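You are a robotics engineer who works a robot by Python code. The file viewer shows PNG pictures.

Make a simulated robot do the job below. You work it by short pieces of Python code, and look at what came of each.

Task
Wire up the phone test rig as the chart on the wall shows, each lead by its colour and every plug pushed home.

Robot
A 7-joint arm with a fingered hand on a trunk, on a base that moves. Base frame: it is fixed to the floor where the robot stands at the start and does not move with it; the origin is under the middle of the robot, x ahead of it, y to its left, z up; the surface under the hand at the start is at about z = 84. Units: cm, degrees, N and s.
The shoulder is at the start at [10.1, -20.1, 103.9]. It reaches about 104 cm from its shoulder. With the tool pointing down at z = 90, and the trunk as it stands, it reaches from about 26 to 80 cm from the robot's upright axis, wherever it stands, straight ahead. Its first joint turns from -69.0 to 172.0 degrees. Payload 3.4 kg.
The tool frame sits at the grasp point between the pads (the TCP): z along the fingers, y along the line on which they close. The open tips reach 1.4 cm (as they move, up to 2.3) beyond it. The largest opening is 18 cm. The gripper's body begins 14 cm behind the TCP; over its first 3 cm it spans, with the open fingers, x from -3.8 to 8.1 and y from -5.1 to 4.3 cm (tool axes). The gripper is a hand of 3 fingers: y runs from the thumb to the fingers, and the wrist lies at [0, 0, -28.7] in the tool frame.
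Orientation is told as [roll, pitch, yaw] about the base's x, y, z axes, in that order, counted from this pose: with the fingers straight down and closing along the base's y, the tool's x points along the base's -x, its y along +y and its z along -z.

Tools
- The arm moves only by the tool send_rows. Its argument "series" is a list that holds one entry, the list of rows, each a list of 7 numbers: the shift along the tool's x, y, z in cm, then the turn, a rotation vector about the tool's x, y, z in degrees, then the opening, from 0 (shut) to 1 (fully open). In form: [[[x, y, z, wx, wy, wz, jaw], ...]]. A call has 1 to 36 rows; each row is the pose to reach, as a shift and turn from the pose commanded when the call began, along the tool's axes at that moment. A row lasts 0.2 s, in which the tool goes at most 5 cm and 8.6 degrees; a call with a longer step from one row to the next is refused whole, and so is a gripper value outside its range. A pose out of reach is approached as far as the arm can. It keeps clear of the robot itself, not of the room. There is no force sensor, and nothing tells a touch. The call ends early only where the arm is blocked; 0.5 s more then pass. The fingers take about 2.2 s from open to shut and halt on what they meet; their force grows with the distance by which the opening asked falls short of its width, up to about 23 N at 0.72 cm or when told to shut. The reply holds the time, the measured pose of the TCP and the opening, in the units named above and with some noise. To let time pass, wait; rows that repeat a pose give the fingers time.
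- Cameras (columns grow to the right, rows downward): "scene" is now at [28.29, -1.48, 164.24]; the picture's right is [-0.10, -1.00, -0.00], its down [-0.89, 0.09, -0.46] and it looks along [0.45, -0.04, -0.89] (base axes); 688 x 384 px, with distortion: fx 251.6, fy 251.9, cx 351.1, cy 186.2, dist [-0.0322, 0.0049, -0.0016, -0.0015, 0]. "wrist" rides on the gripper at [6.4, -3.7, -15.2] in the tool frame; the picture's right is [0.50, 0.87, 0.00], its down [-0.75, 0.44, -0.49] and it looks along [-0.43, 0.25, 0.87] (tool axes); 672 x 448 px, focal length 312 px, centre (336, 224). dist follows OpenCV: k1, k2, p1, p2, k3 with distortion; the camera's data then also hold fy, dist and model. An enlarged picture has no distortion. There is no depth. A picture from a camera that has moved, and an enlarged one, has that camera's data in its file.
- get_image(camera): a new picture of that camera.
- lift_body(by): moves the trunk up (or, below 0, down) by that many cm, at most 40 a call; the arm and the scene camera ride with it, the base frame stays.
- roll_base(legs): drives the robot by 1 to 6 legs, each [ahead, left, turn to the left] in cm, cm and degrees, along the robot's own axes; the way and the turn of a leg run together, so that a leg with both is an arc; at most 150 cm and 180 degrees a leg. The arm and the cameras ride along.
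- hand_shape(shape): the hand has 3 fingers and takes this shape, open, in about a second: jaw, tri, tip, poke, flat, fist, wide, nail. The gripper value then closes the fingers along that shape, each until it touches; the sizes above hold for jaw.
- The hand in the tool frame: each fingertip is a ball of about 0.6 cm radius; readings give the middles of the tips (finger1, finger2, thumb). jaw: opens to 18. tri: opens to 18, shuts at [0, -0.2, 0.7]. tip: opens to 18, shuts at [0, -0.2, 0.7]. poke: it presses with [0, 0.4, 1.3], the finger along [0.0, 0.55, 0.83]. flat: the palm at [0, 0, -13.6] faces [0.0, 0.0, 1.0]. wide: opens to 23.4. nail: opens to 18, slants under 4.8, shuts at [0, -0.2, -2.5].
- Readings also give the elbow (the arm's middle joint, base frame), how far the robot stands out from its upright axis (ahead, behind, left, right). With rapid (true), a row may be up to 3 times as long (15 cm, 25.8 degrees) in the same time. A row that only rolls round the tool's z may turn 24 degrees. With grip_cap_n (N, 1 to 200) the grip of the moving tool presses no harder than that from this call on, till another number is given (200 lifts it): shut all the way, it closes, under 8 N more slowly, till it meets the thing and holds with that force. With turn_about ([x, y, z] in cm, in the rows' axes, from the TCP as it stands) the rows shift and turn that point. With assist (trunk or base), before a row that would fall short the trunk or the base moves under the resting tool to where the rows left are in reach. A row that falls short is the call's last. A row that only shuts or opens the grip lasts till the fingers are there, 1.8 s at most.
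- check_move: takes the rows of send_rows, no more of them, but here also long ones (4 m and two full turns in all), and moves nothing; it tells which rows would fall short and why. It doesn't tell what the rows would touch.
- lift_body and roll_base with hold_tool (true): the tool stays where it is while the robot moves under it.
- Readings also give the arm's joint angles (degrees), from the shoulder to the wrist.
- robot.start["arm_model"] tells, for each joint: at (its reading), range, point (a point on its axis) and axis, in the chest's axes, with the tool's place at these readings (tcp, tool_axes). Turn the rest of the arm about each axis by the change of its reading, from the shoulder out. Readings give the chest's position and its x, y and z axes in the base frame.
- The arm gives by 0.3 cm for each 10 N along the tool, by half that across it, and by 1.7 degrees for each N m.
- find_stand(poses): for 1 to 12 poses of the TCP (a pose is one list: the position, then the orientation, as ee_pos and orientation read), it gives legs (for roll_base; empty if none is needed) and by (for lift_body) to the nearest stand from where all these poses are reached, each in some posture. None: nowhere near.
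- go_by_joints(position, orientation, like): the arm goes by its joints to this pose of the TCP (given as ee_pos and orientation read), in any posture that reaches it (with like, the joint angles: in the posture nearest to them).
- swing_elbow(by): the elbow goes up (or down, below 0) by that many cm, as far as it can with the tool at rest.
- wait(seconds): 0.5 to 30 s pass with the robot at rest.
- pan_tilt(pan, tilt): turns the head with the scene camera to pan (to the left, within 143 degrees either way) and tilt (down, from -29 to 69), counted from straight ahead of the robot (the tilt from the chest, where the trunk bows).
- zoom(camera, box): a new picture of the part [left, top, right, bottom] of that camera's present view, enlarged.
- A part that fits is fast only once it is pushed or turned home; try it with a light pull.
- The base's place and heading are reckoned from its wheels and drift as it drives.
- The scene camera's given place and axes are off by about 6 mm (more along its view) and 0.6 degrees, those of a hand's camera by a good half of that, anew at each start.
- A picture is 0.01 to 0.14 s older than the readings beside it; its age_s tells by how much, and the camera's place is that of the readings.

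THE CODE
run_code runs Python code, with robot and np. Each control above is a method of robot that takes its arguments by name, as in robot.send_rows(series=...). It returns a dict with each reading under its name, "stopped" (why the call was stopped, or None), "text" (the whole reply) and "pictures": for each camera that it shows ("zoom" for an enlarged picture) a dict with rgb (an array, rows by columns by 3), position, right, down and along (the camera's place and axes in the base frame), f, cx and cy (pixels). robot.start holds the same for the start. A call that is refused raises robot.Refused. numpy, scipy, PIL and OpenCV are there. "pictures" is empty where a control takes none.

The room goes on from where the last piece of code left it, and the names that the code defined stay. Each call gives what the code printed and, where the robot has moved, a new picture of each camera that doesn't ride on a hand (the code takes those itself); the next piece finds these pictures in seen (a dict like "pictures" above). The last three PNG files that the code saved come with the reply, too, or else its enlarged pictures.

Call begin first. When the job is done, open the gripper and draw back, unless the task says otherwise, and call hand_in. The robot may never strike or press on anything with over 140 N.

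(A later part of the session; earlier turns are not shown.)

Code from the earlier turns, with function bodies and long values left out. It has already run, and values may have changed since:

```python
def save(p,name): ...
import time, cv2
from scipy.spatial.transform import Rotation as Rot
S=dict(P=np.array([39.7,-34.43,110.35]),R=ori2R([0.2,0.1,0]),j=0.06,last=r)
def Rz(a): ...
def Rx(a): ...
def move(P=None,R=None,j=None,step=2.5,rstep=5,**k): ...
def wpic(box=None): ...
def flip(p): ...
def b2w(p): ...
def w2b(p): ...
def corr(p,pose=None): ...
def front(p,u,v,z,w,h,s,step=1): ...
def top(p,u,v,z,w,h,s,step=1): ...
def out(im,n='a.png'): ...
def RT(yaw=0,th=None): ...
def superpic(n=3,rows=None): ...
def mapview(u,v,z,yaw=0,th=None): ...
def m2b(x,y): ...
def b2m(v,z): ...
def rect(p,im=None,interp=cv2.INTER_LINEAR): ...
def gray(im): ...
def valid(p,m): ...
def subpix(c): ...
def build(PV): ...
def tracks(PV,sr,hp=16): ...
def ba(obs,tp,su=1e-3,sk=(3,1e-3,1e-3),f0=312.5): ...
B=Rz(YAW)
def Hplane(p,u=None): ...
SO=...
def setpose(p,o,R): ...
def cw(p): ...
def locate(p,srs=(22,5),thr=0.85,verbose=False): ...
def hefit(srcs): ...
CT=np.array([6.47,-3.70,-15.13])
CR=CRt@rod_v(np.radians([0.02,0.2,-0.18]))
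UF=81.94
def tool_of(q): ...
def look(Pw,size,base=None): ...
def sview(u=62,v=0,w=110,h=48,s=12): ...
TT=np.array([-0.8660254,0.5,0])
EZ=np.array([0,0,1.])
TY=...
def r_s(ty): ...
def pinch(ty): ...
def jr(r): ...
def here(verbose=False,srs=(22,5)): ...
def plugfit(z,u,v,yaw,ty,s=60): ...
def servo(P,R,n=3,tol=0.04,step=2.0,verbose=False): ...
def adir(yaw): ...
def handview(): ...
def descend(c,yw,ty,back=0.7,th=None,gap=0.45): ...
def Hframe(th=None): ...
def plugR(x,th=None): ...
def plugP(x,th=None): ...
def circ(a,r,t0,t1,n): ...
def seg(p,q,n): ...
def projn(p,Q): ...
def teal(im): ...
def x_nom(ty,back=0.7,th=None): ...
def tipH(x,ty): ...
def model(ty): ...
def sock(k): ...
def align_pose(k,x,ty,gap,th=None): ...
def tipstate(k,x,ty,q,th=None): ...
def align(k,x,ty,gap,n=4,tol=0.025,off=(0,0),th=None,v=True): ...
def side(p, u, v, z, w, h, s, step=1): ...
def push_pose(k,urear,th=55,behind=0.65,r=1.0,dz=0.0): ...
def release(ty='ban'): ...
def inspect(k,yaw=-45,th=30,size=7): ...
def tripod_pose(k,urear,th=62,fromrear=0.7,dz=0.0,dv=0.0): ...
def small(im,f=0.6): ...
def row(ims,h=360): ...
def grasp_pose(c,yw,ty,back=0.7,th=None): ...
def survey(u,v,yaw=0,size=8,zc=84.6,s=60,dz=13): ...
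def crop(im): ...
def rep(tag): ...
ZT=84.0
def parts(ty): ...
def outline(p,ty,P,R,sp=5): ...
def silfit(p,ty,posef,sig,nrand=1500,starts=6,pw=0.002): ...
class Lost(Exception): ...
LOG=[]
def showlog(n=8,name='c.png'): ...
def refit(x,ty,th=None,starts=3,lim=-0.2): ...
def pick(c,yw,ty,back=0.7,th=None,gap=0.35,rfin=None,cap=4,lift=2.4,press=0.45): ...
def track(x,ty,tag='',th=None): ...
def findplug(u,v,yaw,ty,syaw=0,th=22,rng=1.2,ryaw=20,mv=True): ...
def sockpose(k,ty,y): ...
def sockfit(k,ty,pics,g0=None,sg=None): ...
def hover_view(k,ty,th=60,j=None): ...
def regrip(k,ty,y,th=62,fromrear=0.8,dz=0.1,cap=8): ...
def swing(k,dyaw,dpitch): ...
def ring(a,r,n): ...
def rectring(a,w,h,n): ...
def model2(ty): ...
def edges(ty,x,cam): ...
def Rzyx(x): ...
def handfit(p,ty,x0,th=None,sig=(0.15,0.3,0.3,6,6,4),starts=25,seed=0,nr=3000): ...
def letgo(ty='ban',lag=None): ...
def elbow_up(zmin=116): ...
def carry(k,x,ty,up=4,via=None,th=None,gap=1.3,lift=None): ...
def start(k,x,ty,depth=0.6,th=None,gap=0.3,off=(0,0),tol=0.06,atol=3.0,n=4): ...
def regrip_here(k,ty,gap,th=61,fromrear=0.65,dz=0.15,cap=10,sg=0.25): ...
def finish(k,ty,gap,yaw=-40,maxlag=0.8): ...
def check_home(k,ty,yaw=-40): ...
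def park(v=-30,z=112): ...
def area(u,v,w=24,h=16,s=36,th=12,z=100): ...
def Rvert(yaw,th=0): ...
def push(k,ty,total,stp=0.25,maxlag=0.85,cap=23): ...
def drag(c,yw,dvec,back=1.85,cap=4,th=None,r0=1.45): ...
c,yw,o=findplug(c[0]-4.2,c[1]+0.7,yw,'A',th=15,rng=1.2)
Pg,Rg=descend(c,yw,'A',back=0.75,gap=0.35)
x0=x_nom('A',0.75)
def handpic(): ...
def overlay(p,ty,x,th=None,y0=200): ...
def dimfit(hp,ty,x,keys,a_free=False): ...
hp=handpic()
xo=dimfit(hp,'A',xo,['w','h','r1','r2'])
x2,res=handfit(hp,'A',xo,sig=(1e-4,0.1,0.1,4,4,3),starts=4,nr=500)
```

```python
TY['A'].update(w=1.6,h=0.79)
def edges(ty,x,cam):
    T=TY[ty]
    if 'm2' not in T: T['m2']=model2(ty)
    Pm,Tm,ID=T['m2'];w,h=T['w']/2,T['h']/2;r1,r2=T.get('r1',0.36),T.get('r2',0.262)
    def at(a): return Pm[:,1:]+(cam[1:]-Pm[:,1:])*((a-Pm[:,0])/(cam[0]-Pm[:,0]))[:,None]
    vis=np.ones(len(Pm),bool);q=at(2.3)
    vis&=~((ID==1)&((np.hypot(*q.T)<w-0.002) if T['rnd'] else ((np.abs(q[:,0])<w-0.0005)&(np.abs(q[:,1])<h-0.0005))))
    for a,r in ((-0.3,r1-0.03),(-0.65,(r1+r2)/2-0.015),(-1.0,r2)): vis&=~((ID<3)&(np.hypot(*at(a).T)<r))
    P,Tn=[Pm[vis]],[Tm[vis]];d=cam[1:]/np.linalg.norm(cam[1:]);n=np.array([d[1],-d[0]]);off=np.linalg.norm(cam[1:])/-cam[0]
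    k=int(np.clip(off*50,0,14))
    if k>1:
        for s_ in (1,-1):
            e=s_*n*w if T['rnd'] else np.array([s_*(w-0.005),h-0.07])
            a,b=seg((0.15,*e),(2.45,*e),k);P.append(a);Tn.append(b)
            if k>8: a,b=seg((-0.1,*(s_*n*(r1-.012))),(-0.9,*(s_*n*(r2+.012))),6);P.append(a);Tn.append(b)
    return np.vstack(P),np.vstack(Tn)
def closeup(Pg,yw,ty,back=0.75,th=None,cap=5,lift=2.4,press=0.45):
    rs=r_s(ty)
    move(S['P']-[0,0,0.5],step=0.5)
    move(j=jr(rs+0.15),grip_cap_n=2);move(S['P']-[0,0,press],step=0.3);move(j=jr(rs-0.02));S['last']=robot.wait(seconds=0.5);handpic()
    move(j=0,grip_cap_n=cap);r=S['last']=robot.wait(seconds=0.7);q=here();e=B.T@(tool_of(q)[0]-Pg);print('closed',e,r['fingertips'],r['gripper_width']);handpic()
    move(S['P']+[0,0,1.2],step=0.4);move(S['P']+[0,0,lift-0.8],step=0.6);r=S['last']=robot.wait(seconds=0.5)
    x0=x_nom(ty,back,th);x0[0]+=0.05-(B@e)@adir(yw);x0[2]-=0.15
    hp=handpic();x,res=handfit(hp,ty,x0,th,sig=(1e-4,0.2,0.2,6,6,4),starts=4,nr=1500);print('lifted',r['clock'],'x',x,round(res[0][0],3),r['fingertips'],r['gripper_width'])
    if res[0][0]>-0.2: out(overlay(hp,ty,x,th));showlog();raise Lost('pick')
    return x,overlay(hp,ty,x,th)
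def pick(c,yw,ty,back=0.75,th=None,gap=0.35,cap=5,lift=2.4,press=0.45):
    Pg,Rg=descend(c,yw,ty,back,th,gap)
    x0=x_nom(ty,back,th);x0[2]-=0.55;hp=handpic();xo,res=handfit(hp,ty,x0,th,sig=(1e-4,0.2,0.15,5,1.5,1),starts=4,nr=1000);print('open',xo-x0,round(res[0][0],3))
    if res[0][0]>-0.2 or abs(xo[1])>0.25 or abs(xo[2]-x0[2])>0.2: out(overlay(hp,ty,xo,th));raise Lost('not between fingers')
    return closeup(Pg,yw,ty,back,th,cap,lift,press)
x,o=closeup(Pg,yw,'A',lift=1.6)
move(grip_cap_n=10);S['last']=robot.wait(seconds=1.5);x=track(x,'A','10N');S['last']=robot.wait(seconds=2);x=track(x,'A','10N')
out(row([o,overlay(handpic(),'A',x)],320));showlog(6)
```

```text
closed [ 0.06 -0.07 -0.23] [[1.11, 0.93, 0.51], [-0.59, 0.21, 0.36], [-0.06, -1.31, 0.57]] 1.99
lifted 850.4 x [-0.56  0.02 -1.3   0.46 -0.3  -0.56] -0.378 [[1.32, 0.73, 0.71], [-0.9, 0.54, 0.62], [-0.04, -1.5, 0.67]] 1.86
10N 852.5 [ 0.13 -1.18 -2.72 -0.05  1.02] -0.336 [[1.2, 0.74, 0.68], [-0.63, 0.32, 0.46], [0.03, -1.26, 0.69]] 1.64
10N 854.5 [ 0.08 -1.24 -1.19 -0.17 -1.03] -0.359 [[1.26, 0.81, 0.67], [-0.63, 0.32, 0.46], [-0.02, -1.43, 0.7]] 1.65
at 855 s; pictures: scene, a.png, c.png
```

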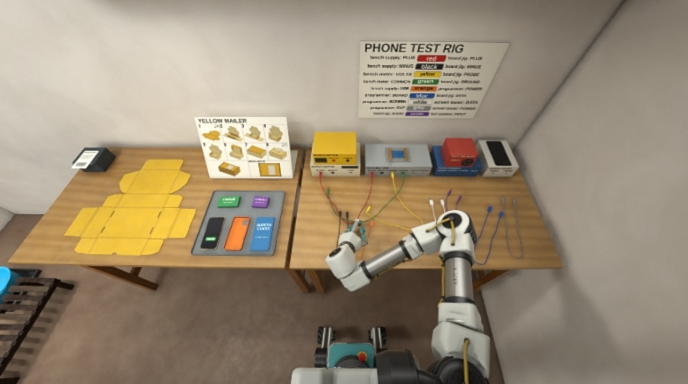

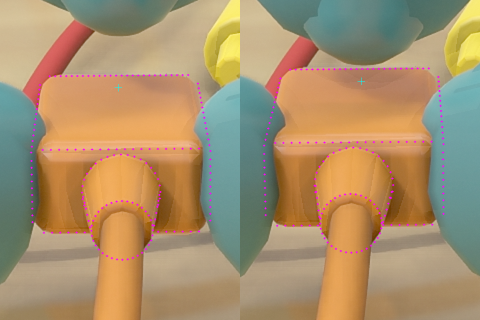

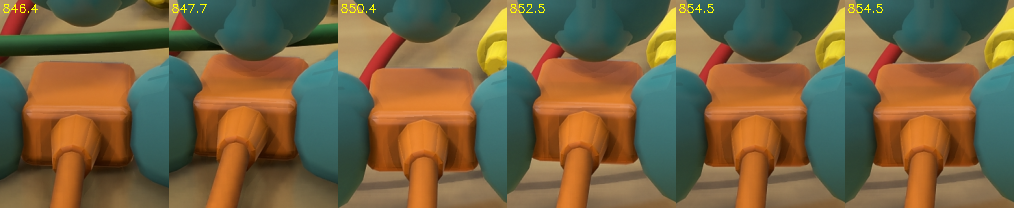

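```python
move(grip_cap_n=8)
move(b2w([53,27,92]),step=1.2);x=track(x,'A','up')
move(b2w([65,29,93]),RT(0),step=1.2);x=track(x,'A','65')
x=carry('sU',x,'A',up=3)
x,d,ims=start('sU',x,'A',depth=0.5,atol=2.0,tol=0.05);out(row(ims,320));showlog(8)
```

```text
up 856.3 [ 0.08 -1.25 -1.76  0.79 -0.93] -0.36 [[1.23, 0.8, 0.69], [-0.72, 0.4, 0.51], [-0.02, -1.4, 0.69]] 1.69
65 859.1 [ 0.08 -1.26 -1.52  1.62 -1.06] -0.384 [[1.23, 0.8, 0.69], [-0.72, 0.4, 0.51], [-0.02, -1.4, 0.69]] 1.69
over 862.3 [ 0.11 -1.25 -1.96  1.62 -0.63] -0.355 [[1.26, 0.88, 0.74], [-0.72, 0.4, 0.51], [-0.02, -1.4, 0.69]] 1.69
al 863.5 [-1.51 -0.37 -0.12] [-0.65 -0.81  0.92] [ 0.1  -1.24 -2.45  0.63  0.02] -0.35
al 864.5 [-0.31  0.07  0.03] [-0.07 -0.55  0.04] [ 0.09 -1.26 -2.17  0.93 -0.9 ] -0.36
al 865.4 [-0.31 -0.01 -0.04] [ 0.04 -0.6   0.1 ] [ 0.1  -1.26 -2.06  0.9  -0.84] -0.35
 d -0.06 tip [-0.09  0.09] ang [-1.08  0.2  -0.9 ] x [ 0.09 -1.28 -3.16  1.72 -1.8 ] -0.35
 d 0.29 tip [-0.01  0.04] ang [-0.26  0.6   0.98] x [ 0.08 -1.25 -2.4   2.2   0.02] lag [ 0.29  0.05 -0.04] -0.27
at 867 s; pictures: scene, a.png, c.png
```

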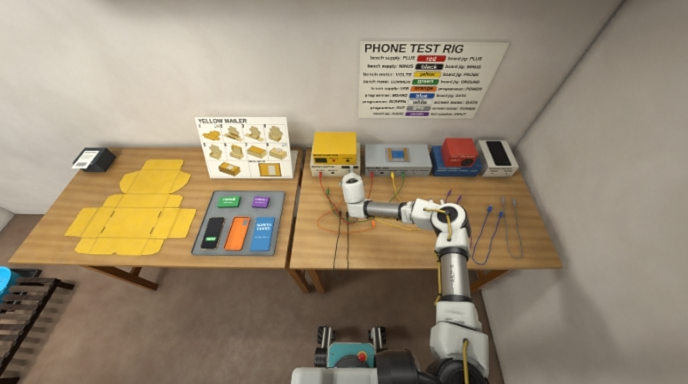

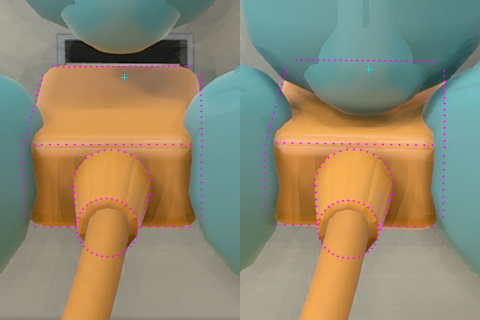

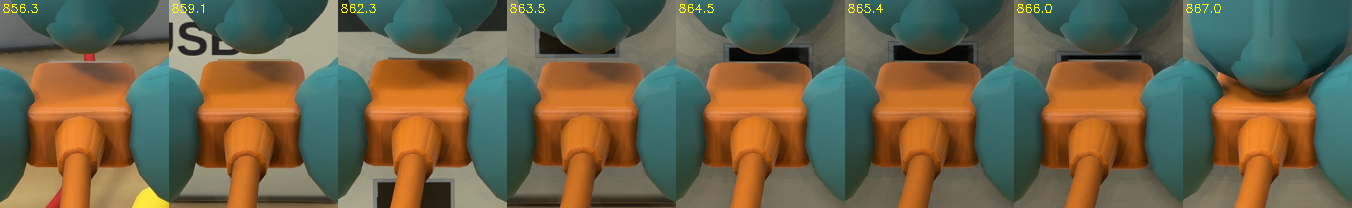

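```python
move(S['P']+[0,0,-0.05],grip_cap_n=16);q=here();P0=tool_of(q)[0];C0=S['P'].copy()
for i in range(4):
    r=move(S['P']+b2w([0.22,0,0]),step=0.3);q=here();d=w2b(tool_of(q)[0]-P0);lag=w2b(S['P']-C0)-d;x,hp,f_=refit(x,'A',lim=0);print(d,lag,x[1:],round(f_,2),r['fingertips'])
    if lag[0]>0.5 or x[2]<-1.5: break
showlog(5)
```

```text
[ 0.07  0.05 -0.03] [ 0.15 -0.05  0.03] [ 0.16 -1.34 -2.25  2.89 -0.08] -0.23 [[1.15, 0.76, 0.62], [0.13, -0.07, 0.13], [-0.02, -1.18, 0.58]]
[ 0.18  0.06 -0.09] [ 0.26 -0.06  0.09] [ 0.12 -1.39 -3.07  4.86 -1.43] -0.25 [[1.07, 0.71, 0.6], [0.22, -0.09, -0.07], [-0.02, -1.18, 0.58]]
[ 0.44  0.05 -0.05] [ 0.22 -0.05  0.05] [ 0.13 -1.38 -2.21  4.59 -0.35] -0.25 [[1.23, 0.63, 0.64], [0.19, -0.11, 0.04], [-0.02, -1.18, 0.58]]
[ 0.65  0.04 -0.  ] [ 0.23 -0.04  0.  ] [ 0.09 -1.41 -1.31  3.71 -1.17] -0.25 [[1.23, 0.63, 0.64], [0.18, -0.22, -0.01], [0.02, -1.35, 0.6]]
at 870 s; pictures: scene, c.png
```

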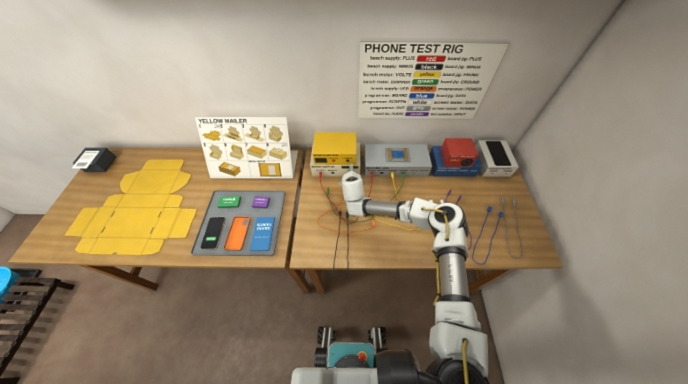

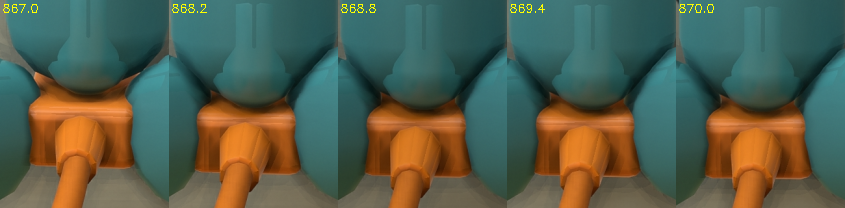

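```python
for i in range(3):
    r=move(S['P']+b2w([0.2,0,-0.03]),step=0.3);q=here();d=w2b(tool_of(q)[0]-P0);lag=w2b(S['P']-C0)-d;x,hp,f_=refit(x,'A',lim=0);print(d,lag,x[1:],round(f_,2),r['fingertips'])
    if lag[0]>0.5 or x[2]<-1.55: break
letgo('A',lag+[0.15,0,0]);g,o=check_home('sU','A',yaw=30);out(o);showlog(4)
```

```text
[0.71 0.09 0.04] [ 0.37 -0.09 -0.07] [ 0.05 -1.44 -1.85  3.04 -1.5 ] -0.25 [[1.21, 0.62, 0.67], [0.29, -0.27, -0.01], [0.02, -1.35, 0.6]]
[0.86 0.15 0.07] [ 0.42 -0.15 -0.13] [-0.02 -1.54 -1.44  3.74 -1.06] -0.27 [[1.21, 0.62, 0.67], [0.33, -0.36, -0.03], [-0.03, -1.41, 0.69]]
[ 1.45 -0.14  0.1 ] [ 0.03  0.14 -0.19] [-0.06 -1.44  5.24  0.8   0.19] -0.13 [[-0.03, 0.43, 0.33], [1.01, -0.63, -0.34], [-0.05, -0.82, 0.43]]
sU gap 0.19 0.4
at 878 s; pictures: scene, a.png, c.png
```

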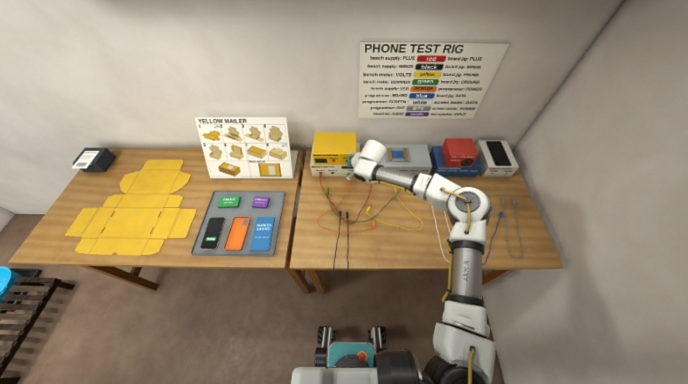

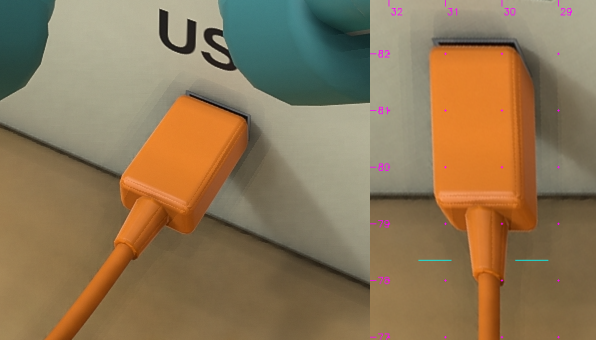

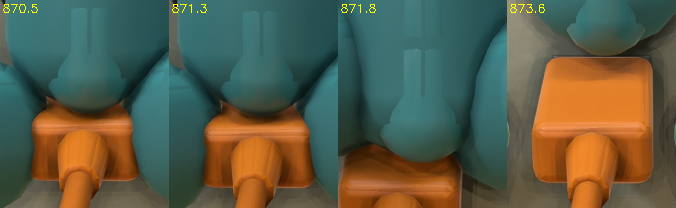

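```python
def rearpush(k,ty,gap,th=61,rr=0.82,dz=-0.05,maxlag=0.8,cap=23,yaw=0):
    R=RT(yaw,th);pp=b2w([UF-gap-2.6-0.85,SO[k][0],SO[k][1]+dz]);P=pp-R@(0.7*EZ-0.5*rr*TT)
    if w2b(S['P'])[2]>SO[k][1]+3: move(P+[0,0,4.5],R,j=jr(1.5),step=2,rstep=7);move(P+[0,0,2],step=1);servo(P+[0,0,2],R,n=1);move(S['P']-[0,0,2],step=0.6)
    else: q=here();Pm,Rm=tool_of(q);move(S['P']+P-Pm,R@Rm.T@S['R'],step=0.3,rstep=3)
    servo(P,R,n=1);handpic()
    r=move(j=jr(rr),grip_cap_n=cap);r=S['last']=robot.wait(seconds=0.5);handpic();print(r['fingertips'],r['gripper_width'])
    q=here();P0=tool_of(q)[0];C0=S['P'].copy();L=[];tot=0.25+gap-w2b(P0-P)[0]
    for i in range(12):
        r=move(S['P']+b2w([0.22,0,0]),step=0.3);q=here();d=w2b(tool_of(q)[0]-P0);lag=w2b(S['P']-C0)-d;handpic();L.append((float(round(d[0],2)),float(round(lag[0],2))))
        if lag[0]>maxlag or d[0]>tot+0.6 or (d[0]>tot+0.15 and lag[0]>0.6) or not S['ok']: break
    print('rearpush tot',round(tot,2),L,d[1:],r['fingertips'])
    move(S['P']-b2w([lag[0]*0.9,0,0]),step=0.4);move(j=jr(1.6));move(S['P']+b2w([-0.3,0,1.5]),step=0.5);move(S['P']+b2w([-1,0,3]),step=1.2)
rearpush('sU','A',0.19);showlog(8);g,o=check_home('sU','A',yaw=30);out(o)
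```

```text
[[0.49, 0.54, 0.61], [-0.4, 0.11, 0.59], [0.0, -0.73, 0.77]] 0.38
rearpush tot 0.42 [(0.12, 0.1), (0.22, 0.22), (0.35, 0.31), (0.39, 0.49), (0.47, 0.63), (0.52, 0.8), (0.57, 0.97)] [ 0.07 -0.05] [[0.98, 0.32, 0.69], [-0.45, 0.31, 0.65], [0.02, -1.07, 0.79]]
sU gap 0.17 0.35
at 899 s; pictures: scene, c.png, a.png
```

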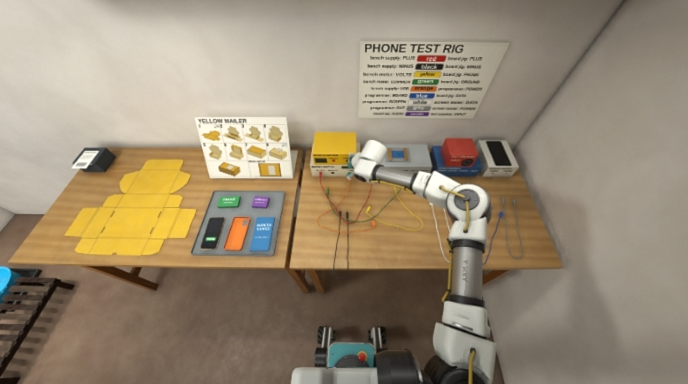

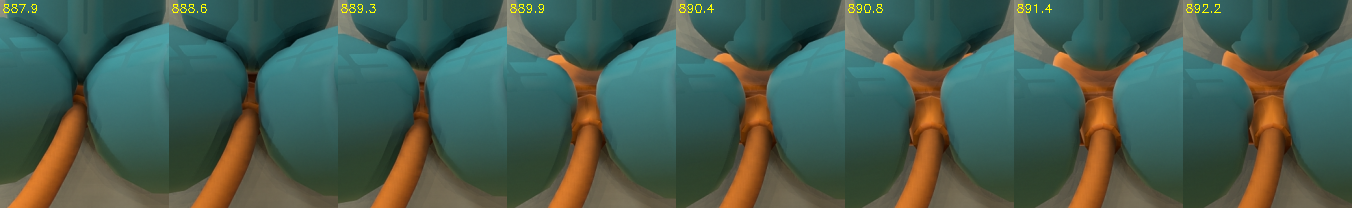

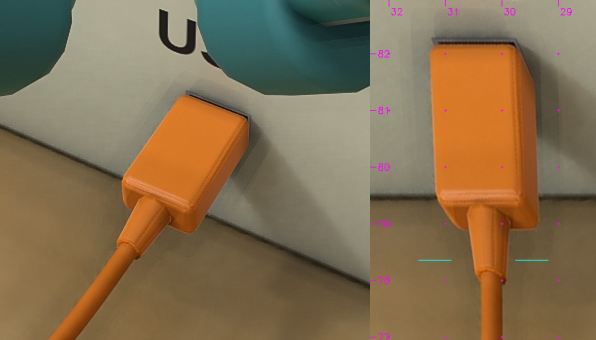

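```python
def rearpush(k,ty,gap,th=63,rr=0.9,dz=0.2,maxlag=1.1,cap=23,yaw=0,dv=0):
    R=RT(yaw,th);pp=b2w([UF-gap-2.6-0.85,SO[k][0]+dv,SO[k][1]+dz]);P=pp-R@(0.7*EZ-0.5*rr*TT)
    if w2b(S['P'])[2]>SO[k][1]+3: move(P+[0,0,4.5],R,j=jr(1.5),step=2,rstep=7);move(P+[0,0,2],step=1);servo(P+[0,0,2],R,n=1);move(S['P']-[0,0,2],step=0.6)
    else: q=here();Pm,Rm=tool_of(q);move(S['P']+P-Pm,R@Rm.T@S['R'],step=0.3,rstep=3)
    servo(P,R,n=1);handpic()
    r=move(j=jr(rr),grip_cap_n=cap);r=S['last']=robot.wait(seconds=0.5);handpic();print(r['fingertips'],r['gripper_width'])
    q=here();P0=tool_of(q)[0];C0=S['P'].copy();L=[];tot=0.25+gap-w2b(P0-P)[0]
    for i in range(12):
        r=move(S['P']+b2w([0.22,0,0]),step=0.3);q=here();d=w2b(tool_of(q)[0]-P0);lag=w2b(S['P']-C0)-d;handpic();L.append((float(round(d[0],2)),float(round(lag[0],2))))
        if lag[0]>maxlag or d[0]>tot+0.7 or (d[0]>tot+0.3 and lag[0]>0.6) or not S['ok']: break
    print('rearpush tot',round(tot,2),L,d[1:],r['fingertips'])
    move(S['P']-b2w([lag[0]*0.9,0,0]),step=0.4);move(j=jr(1.6));move(S['P']+b2w([-0.3,0,1.5]),step=0.5);move(S['P']+b2w([-1,0,3]),step=1.2)
rearpush('sU','A',0.17);showlog(9);g,o=check_home('sU','A',yaw=30);out(o)
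```

```text
[[0.78, 0.51, 0.74], [-0.74, 0.47, 0.69], [0.08, -0.79, 0.7]] 0.8
rearpush tot 0.45 [(0.19, 0.03), (0.34, 0.1), (0.43, 0.23), (0.44, 0.44), (0.52, 0.58), (0.54, 0.78), (0.57, 0.97), (0.58, 1.18)] [ 0.08 -0.13] [[0.86, 0.51, 0.72], [-0.74, 0.47, 0.69], [0.08, -1.15, 0.79]]
sU gap 0.03 0.41
at 922 s; pictures: scene, c.png, a.png
```

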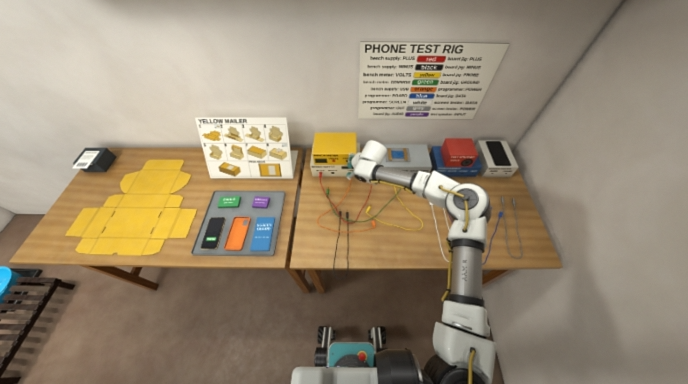

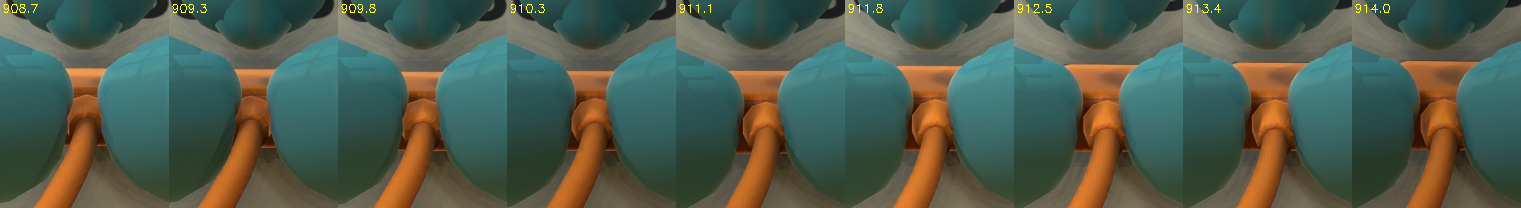

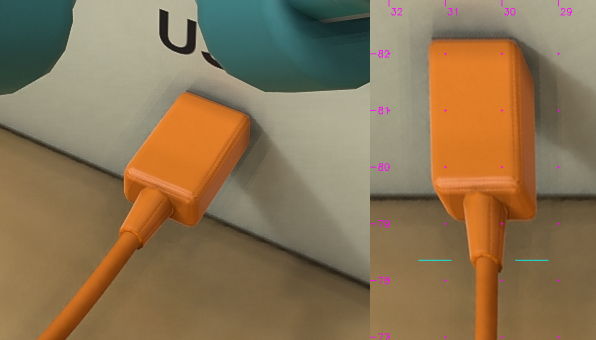

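```python
park();out(sview(v=22,u=58,w=72,h=50,s=12),'b.png')
```

```text
at 926 s; pictures: scene, b.png
```

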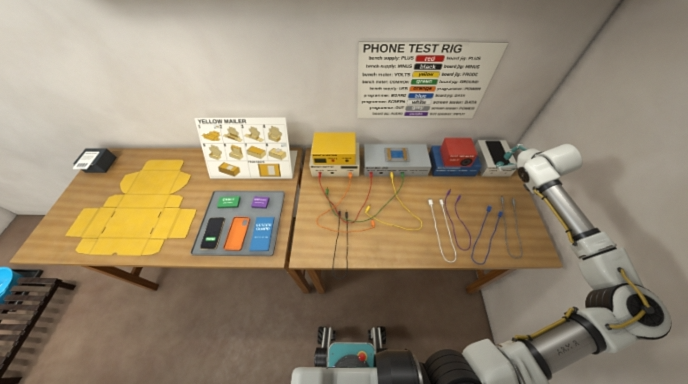

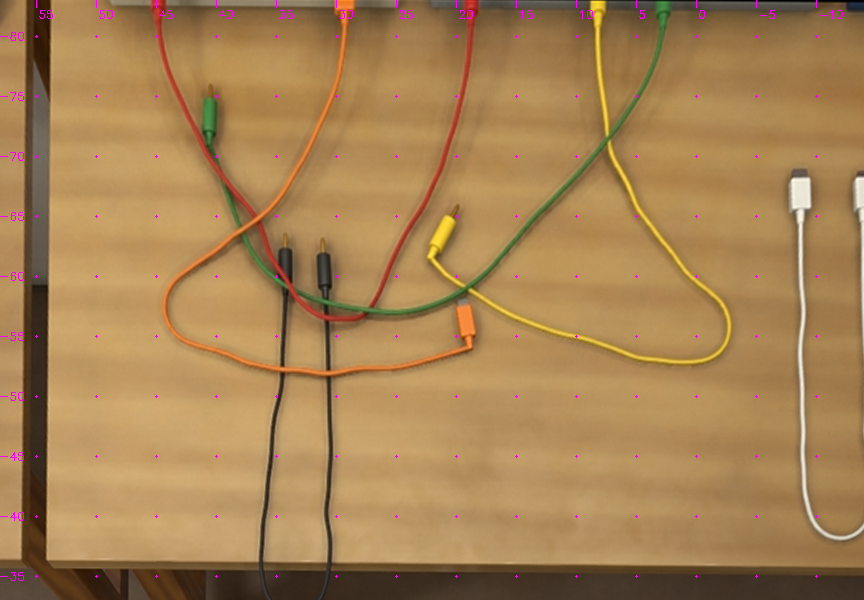

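```python
c,yw,o=findplug(73.2,41,0,'ban');out(o);q=here();out(top(look(b2w([71,41,84.5]),12,q),71,41,84.6,14,12,32,1),'b.png')
```

```text
plug [72.4  41.45] -1.0 -0.345
at 932 s; pictures: scene, a.png, b.png
```

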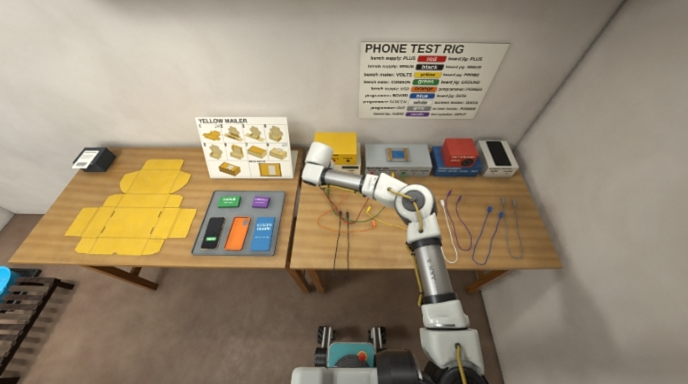

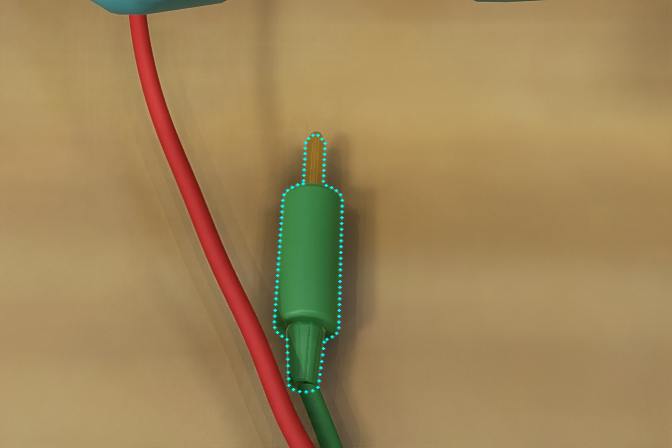

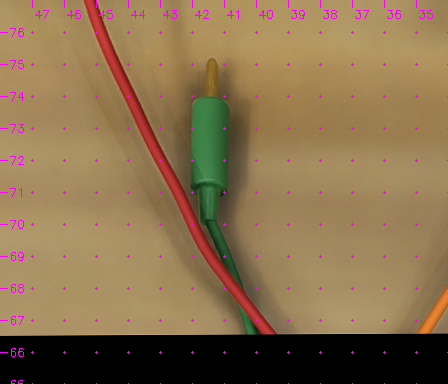

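```python
def descend(c,yw,ty,back=0.75,th=None,gap=0.35,via=None):
    Pg,Rg=grasp_pose(c,yw,ty,back,th);o=b2w([*via[0],0]) if via else np.zeros(3)
    move(Pg+o+[0,0,6],Rg,j=jr(r_s(ty)+gap),rstep=7);move(Pg+o+[0,0,1.6],step=1.5)
    if via:
        for w_ in via[1:]: move(Pg+b2w([*w_,0])+[0,0,1.6],step=0.7)
        move(Pg+[0,0,1.6],step=0.7)
    servo(Pg+[0,0,1.6],Rg,n=1);move(S['P']-[0,0,1.2],step=0.7);servo(Pg+[0,0,0.4],Rg,n=1);return Pg,Rg
move(S['P']-b2w([2,0,0]));elbow_up(118)
Pg,Rg=descend(c,yw,'ban',via=[(0.5,-4.5),(0.5,1.5)]);save(flip(wpic([186,80,486,280])),'a.png')
```

```text
at 944 s; pictures: scene, a.png
```

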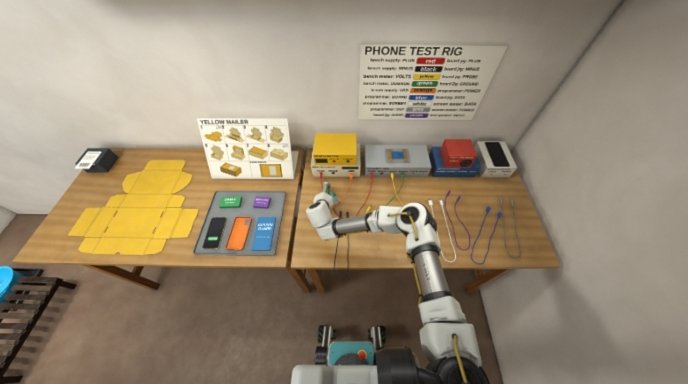

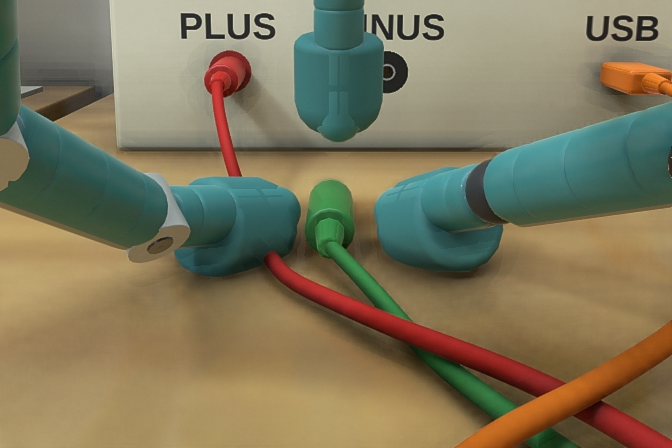

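```python
x,o=closeup(Pg,yw,'ban',lift=1.8,press=0.55)
move(S['P']+b2w([2.0,-1.5,0.3]),step=0.8);x=track(x,'ban','fwd')
showlog(5);save(flip(wpic([136,30,536,297])),'a.png')
```

```text
closed [-0.01 -0.09 -0.23] [[0.68, 0.88, 0.66], [-0.66, 0.45, 0.46], [-0.03, -0.88, 0.46]] 1.45
lifted 952.3 x [-0.4   0.13 -1.12 -5.24 -4.23] -0.233 [[0.78, 0.8, 0.74], [-0.67, 0.36, 0.62], [0.01, -1.08, 0.75]] 0.96
fwd 953.5 [ 0.12 -1.12 -5.26 -4.53] -0.239 [[0.78, 0.8, 0.74], [-0.67, 0.36, 0.62], [0.01, -1.08, 0.75]] 0.96
at 954 s; pictures: scene, c.png, a.png
```

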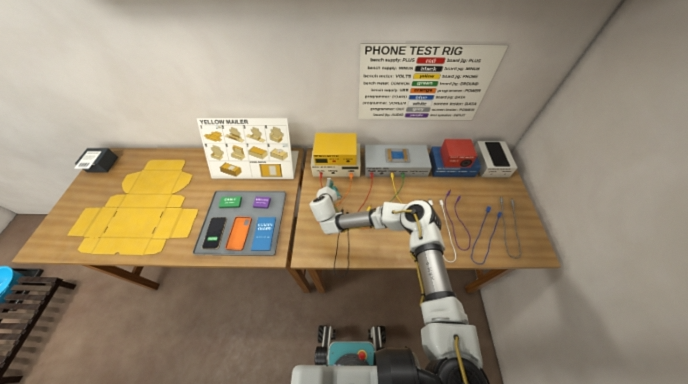

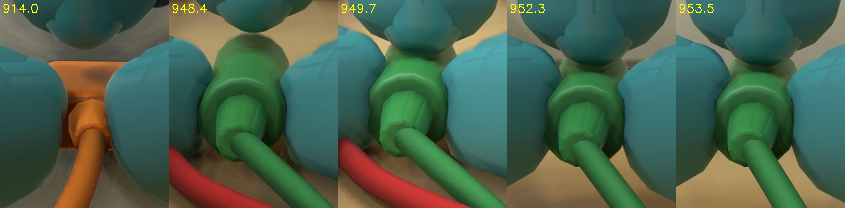

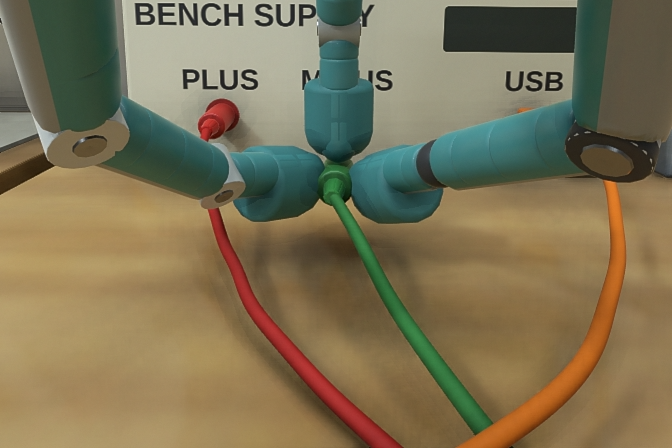

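```python
hp=handpic();x2,res=handfit(hp,'ban',x,sig=(0.8,0.15,0.25,6,6),starts=8,nr=2000);print(x2,res[0][0]);out(row([overlay(hp,'ban',x),overlay(hp,'ban',x2)],480))
```

```text
[-0.03  0.14 -1.25 -5.4  -3.9 ] -0.23778244119456876
at 954 s; pictures: a.png
```

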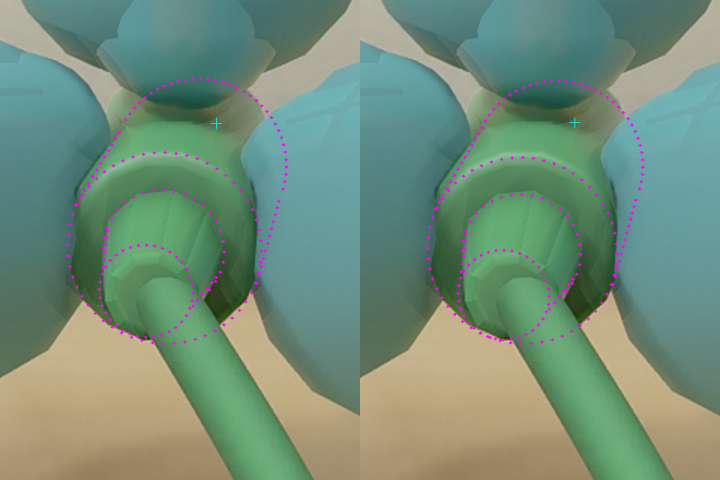

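```python
x=np.array([-0.3,0.13,-1.15,-4.5,-4.0])
move(b2w([74.5,37,93]),step=1.0);handpic();move(b2w([76,32,99.5]),step=1.0);handpic()
P,R=align_pose('mC',x,'ban',1.2);move(P,R,step=0.8,rstep=3)
hp=handpic();x,res=handfit(hp,'ban',x,sig=(1e-4,0.15,0.2,6,8),starts=8,nr=2000);print(x,res[0][0],S['last']['fingertips']);q=here();print(tipstate('mC',x,'ban',q))
out(row([overlay(hp,'ban',x),cv2.resize(hp['rgb'],None,fx=2,fy=2)[200:840,432:912]],480));showlog(3)
```

```text
[-0.3   0.14 -1.17 -3.18 -0.72] -0.258792943413915 [[0.78, 0.8, 0.74], [-0.67, 0.36, 0.62], [0.01, -1.08, 0.75]]
(array([-1.47, -0.31,  0.15]), array([ 1.13,  3.07, -0.14]))
at 959 s; pictures: scene, a.png, c.png
```

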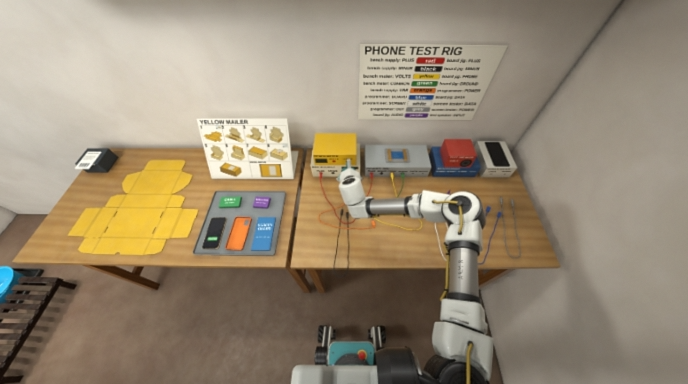

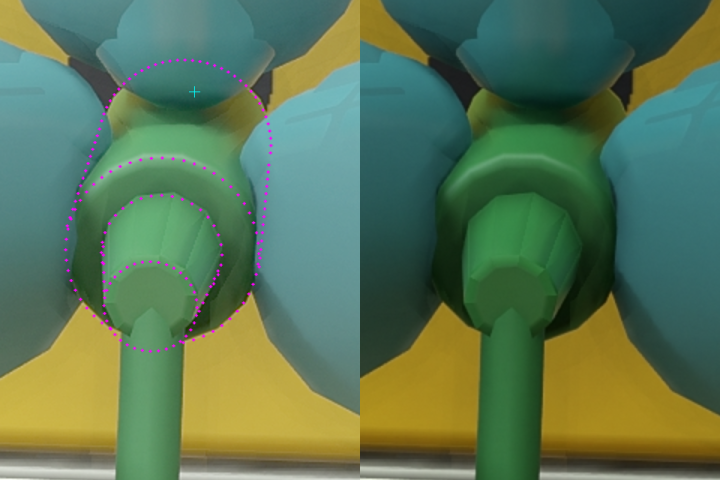

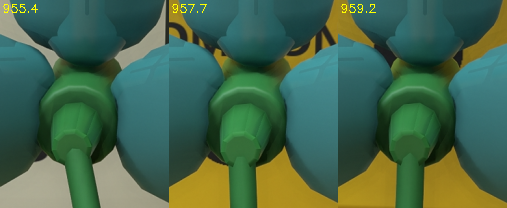

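```python
x[0]=0.0;x[2]=-1.26
x,d,ims=start('mC',x,'ban',depth=0.7,gap=0.5);out(row(ims,320));showlog(6)
```

```text
al 959.2 [-1.17 -0.31  0.1 ] [ 0.83  3.29 -0.12] [ 0.14 -1.26 -3.48 -0.51] -0.27
al 960.1 [-0.59  0.09 -0.08] [-0.38 -0.35  0.11] [ 0.13 -1.27 -4.15 -1.2 ] -0.25
al 960.7 [-0.38 -0.05  0.09] [0.41 1.37 0.05] [ 0.14 -1.27 -3.33  0.52] -0.26
al 961.3 [-0.45  0.02 -0.06] [0.2  0.56 0.08] [ 0.14 -1.27 -3.53 -0.28] -0.26
 d -0.05 tip [-0.02 -0.01] ang [-0.09  0.82  0.04] x [ 0.13 -1.27 -3.8  -0.01] -0.26
 d 0.67 tip [-0.02 -0.07] ang [-0.17 -0.28  0.12] x [ 0.12 -1.29 -3.88 -1.05] lag [ 0.1   0.   -0.01] -0.25
at 963 s; pictures: scene, a.png, c.png
```

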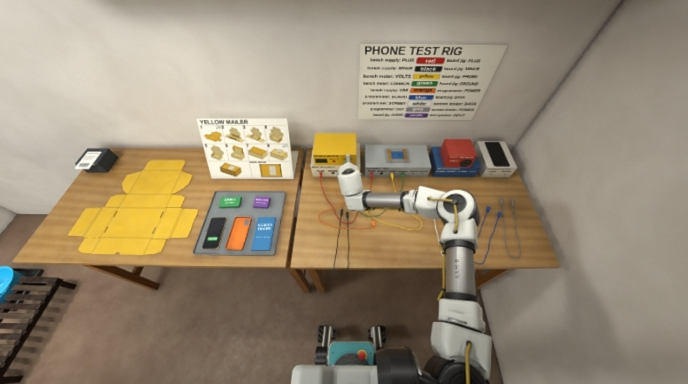

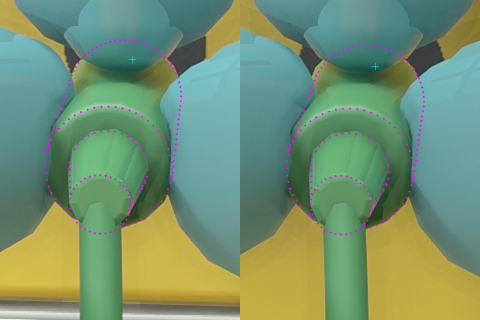

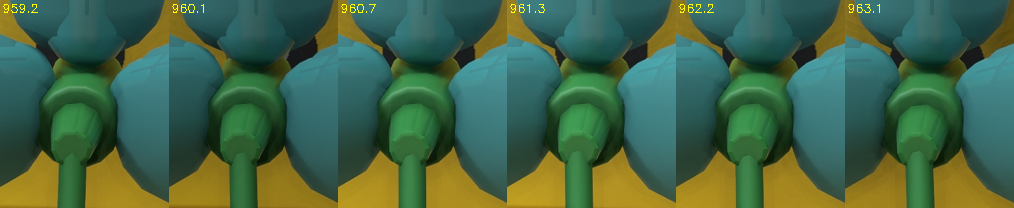

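```python
def creep(k,x,ty,n=4,th=None,stp=0.2,slip=0.15):
    q=here();P0=tool_of(q)[0];C0=S['P'].copy();z0=x[2]
    for i in range(n):
        r=move(S['P']+b2w([stp,0,-0.02]),step=0.3);q=here();d=w2b(tool_of(q)[0]-P0);lag=w2b(S['P']-C0)-d;x,hp,f_=refit(x,ty,th,lim=0);print(' adv',d,'lag',round(lag[0],2),x[1:],round(f_,2),r['fingertips'])
        if lag[0]>0.4 or x[2]<z0-slip: break
    return x
x=creep('mC',x,'ban');showlog(5)
```

```text
adv [ 0.21  0.03 -0.04] lag -0.01 [ 0.12 -1.39 -4.54  0.33] -0.26 [[0.78, 0.7, 0.78], [-0.47, 0.26, 0.58], [0.01, -1.08, 0.75]]
 adv [ 0.51  0.06 -0.02] lag -0.11 [ 0.15 -1.31 -1.24 -3.13] -0.11 [[0.59, 0.57, 0.68], [-0.44, 0.3, 0.7], [-0.01, -0.85, 0.71]]
 adv [ 0.63  0.04 -0.07] lag -0.03 [ 0.19 -1.33  2.28 -7.19] -0.13 [[0.59, 0.54, 0.76], [-0.33, 0.14, 0.61], [0.0, -0.83, 0.61]]
 adv [0.86 0.04 0.01] lag -0.06 [ 0.24 -1.42  5.99 -5.21] -0.12 [[0.49, 0.57, 0.73], [-0.33, 0.14, 0.61], [0.0, -0.83, 0.61]]
at 966 s; pictures: scene, c.png
```

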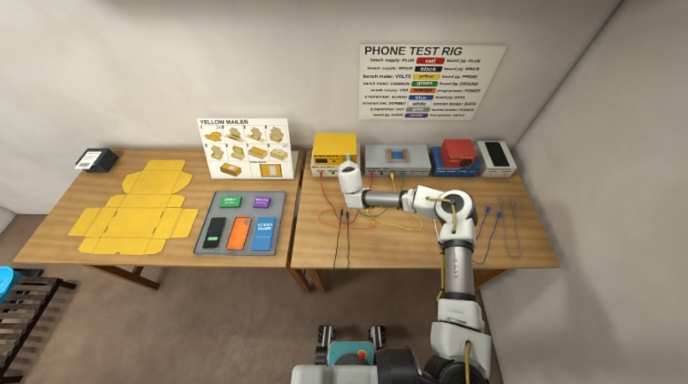

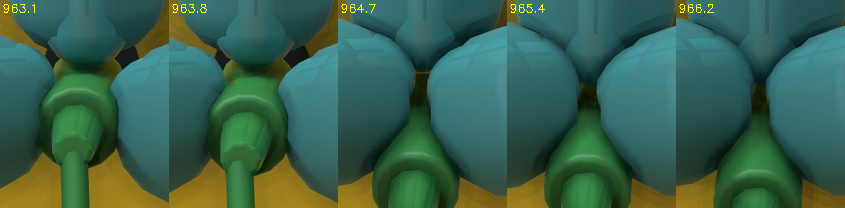

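```python
def measure_in(k,ty,yaw=-35):
    zz,im=inspect(k,yaw=yaw);z2,q=hover_view(k,ty);y,os_=sockfit(k,ty,[flip(zz),z2]);return y,os_
move(S['P']+b2w([-0.4,0,0.3]),j=jr(1.8),step=0.4);move(S['P']+b2w([-1,0,3]),step=1.2)
y,os_=measure_in('mC','ban',yaw=30);out(row(os_,340))
```

```text
in socket: gap,yaw,pitch [1.12 1.19 7.43] -0.524
at 974 s; pictures: scene, a.png
```

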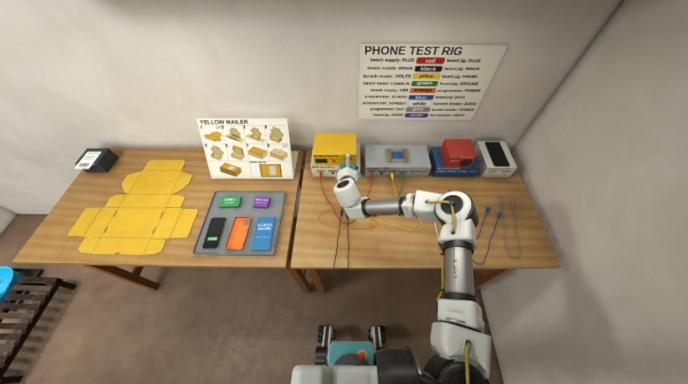

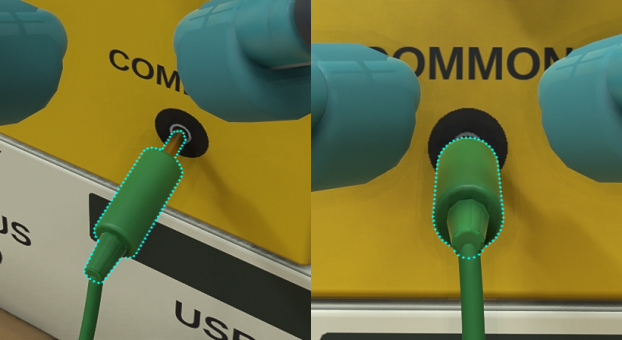

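```python
def gripcheck(k,ty,gap,th=60):
    hp=handpic();q=here();P,R=tool_of(q);Hf=R@Hframe(th);Rp=Hf.T@B;e=Rot.from_matrix(Rp).as_euler('ZYX',degrees=True)
    x0=np.r_[Hf.T@(sockpose(k,ty,[gap,0,0])[0]-P),e[0],-e[1],e[2]][:5 if TY[ty]['rnd'] else 6]
    x,res=handfit(hp,ty,x0,th,sig=(1e-4,0.15,0.15,7,7,4),starts=8,nr=2000);tip,ang=tipstate(k,x,ty,q,th)
    print('gripcheck tip',tip,'ang',ang,round(res[0][0],2),S['last']['fingertips']);return x,overlay(hp,ty,x,th,y0=80)
P_,R_,q=regrip('mC','ban',y,th=62,fromrear=0.65,dz=0.2,cap=8);swing('mC',y[1],y[2]*0.6)
x,o=gripcheck('mC','ban',y[0]);out(row([o],400));showlog(4)
```

```text
regrip [-0.02 -0.07 -0.06] [[1.08, 0.56, 0.7], [-0.9, 0.58, 0.67], [-0.02, -0.97, 0.69]] 1.08
gripcheck tip [ 0.27 -0.01 -0.1 ] ang [ 0.18 -0.12  0.02] -0.22 [[1.08, 0.56, 0.7], [-0.83, 0.64, 0.64], [0.07, -1.1, 0.62]]
at 983 s; pictures: scene, a.png, c.png
```

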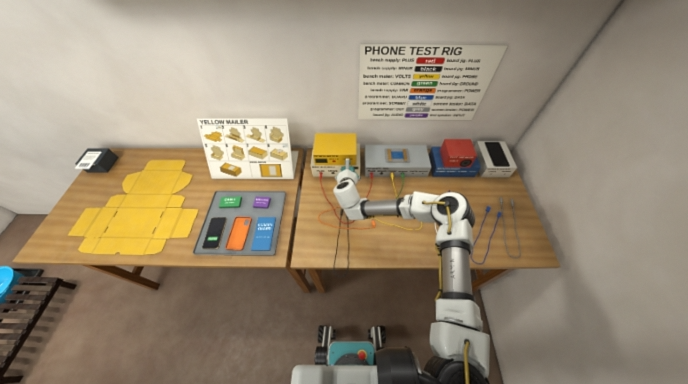

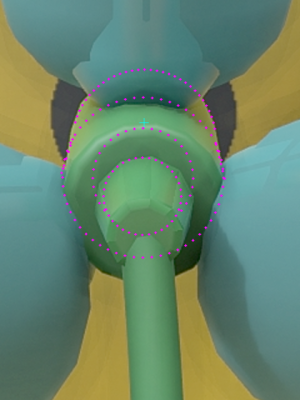

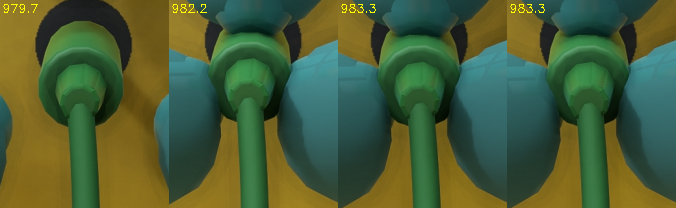

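```python
move(S['P']+b2w([0.1,0,0.15]),step=0.3)
g,o=finish('mC','ban',1.05,yaw=30,maxlag=0.85);out(o);showlog(8)
```

```text
push adv,lag [(0.14, 0.11), (0.4, 0.1), (0.53, 0.22), (0.59, 0.41), (0.8, 0.45), (1.17, 0.33), (1.27, 0.48), (1.3, 0.7)] side [0.07 0.11] [[1.07, 0.4, 0.61], [-0.74, 0.36, 0.45], [0.01, -1.0, 0.58]]
mC gap -0.01 0.52
at 998 s; pictures: scene, a.png, c.png
```

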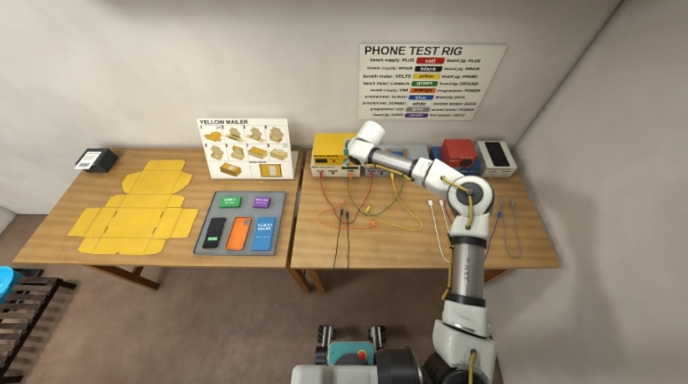

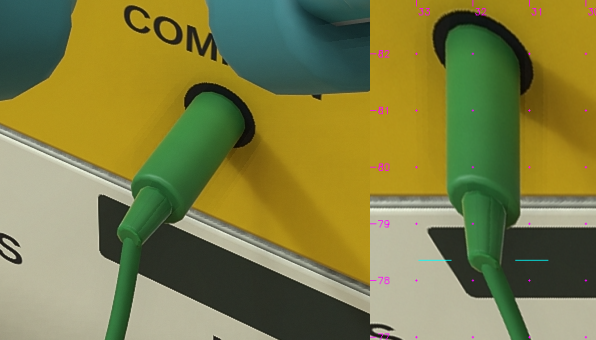

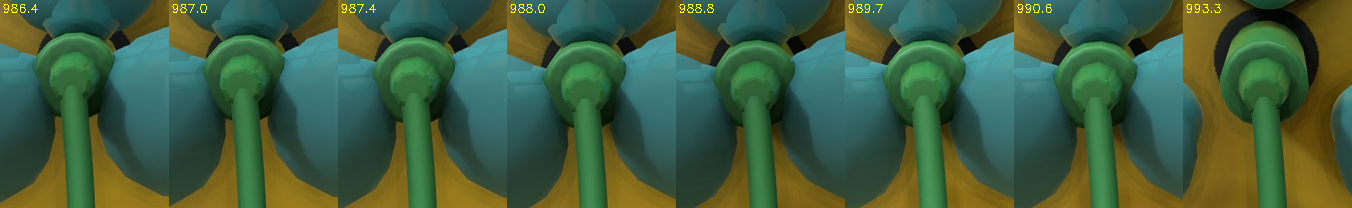

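```python
ZS=104
def rise():
    P=w2b(S['P'])
    if P[2]<ZS-0.5: move(b2w([min(P[0],75),P[1],ZS]),step=3)
def park(v=-30,z=112):
    rise();move(b2w([68,v,z]),RT(-10,40),step=4,rstep=7);elbow_up(122)
def over(u,v,R):
    P=w2b(S['P'])
    if abs(P[1]-v)>6 or abs(P[0]-u)>10: rise();move(b2w([u,v,ZS]),R,step=4,rstep=7)
    elif P[2]<94: move(b2w([min(P[0],75),P[1],95]),step=2.5)
def findplug(u,v,yaw,ty,syaw=0,th=22,rng=1.2,ryaw=20,mv=True,du=0):
    if mv:
        over(min(u+du,74),v,RT(syaw,th));move(b2w([min(u+du,74),v,95.5]),RT(syaw,th),rstep=7,step=3);S['last']=robot.wait(seconds=0.5);elbow_up(118)
    zc=ZT+TY[ty]['h']/2-0.03;q=here();z=flip(look(b2w([u,v,zc]),7,q))
    for sg,nr in (((rng,rng,ryaw),4000),((0.3,0.3,6),200)):
        pf=lambda y:(b2w([u+y[0],v+y[1],zc])-1.3*adir(yaw+y[2]),B@Rz(yaw+y[2]))
        y,f_,o=silfit(z,ty,pf,sg,nrand=nr,starts=5,pw=0.001);u,v,yaw=u+y[0],v+y[1],yaw+y[2]
    c=np.array([u,v]);print('plug',c,round(yaw,1),round(f_,3));return c,yaw,o
park();out(sview(v=24,u=62,w=56,h=42,s=12),'b.png')
c,yw,o=findplug(60,32,0,'ban',rng=0.9);out(o)
```

```text
plug [59.74 31.83] 3.5 -0.434
at 1009 s; pictures: scene, b.png, a.png
```

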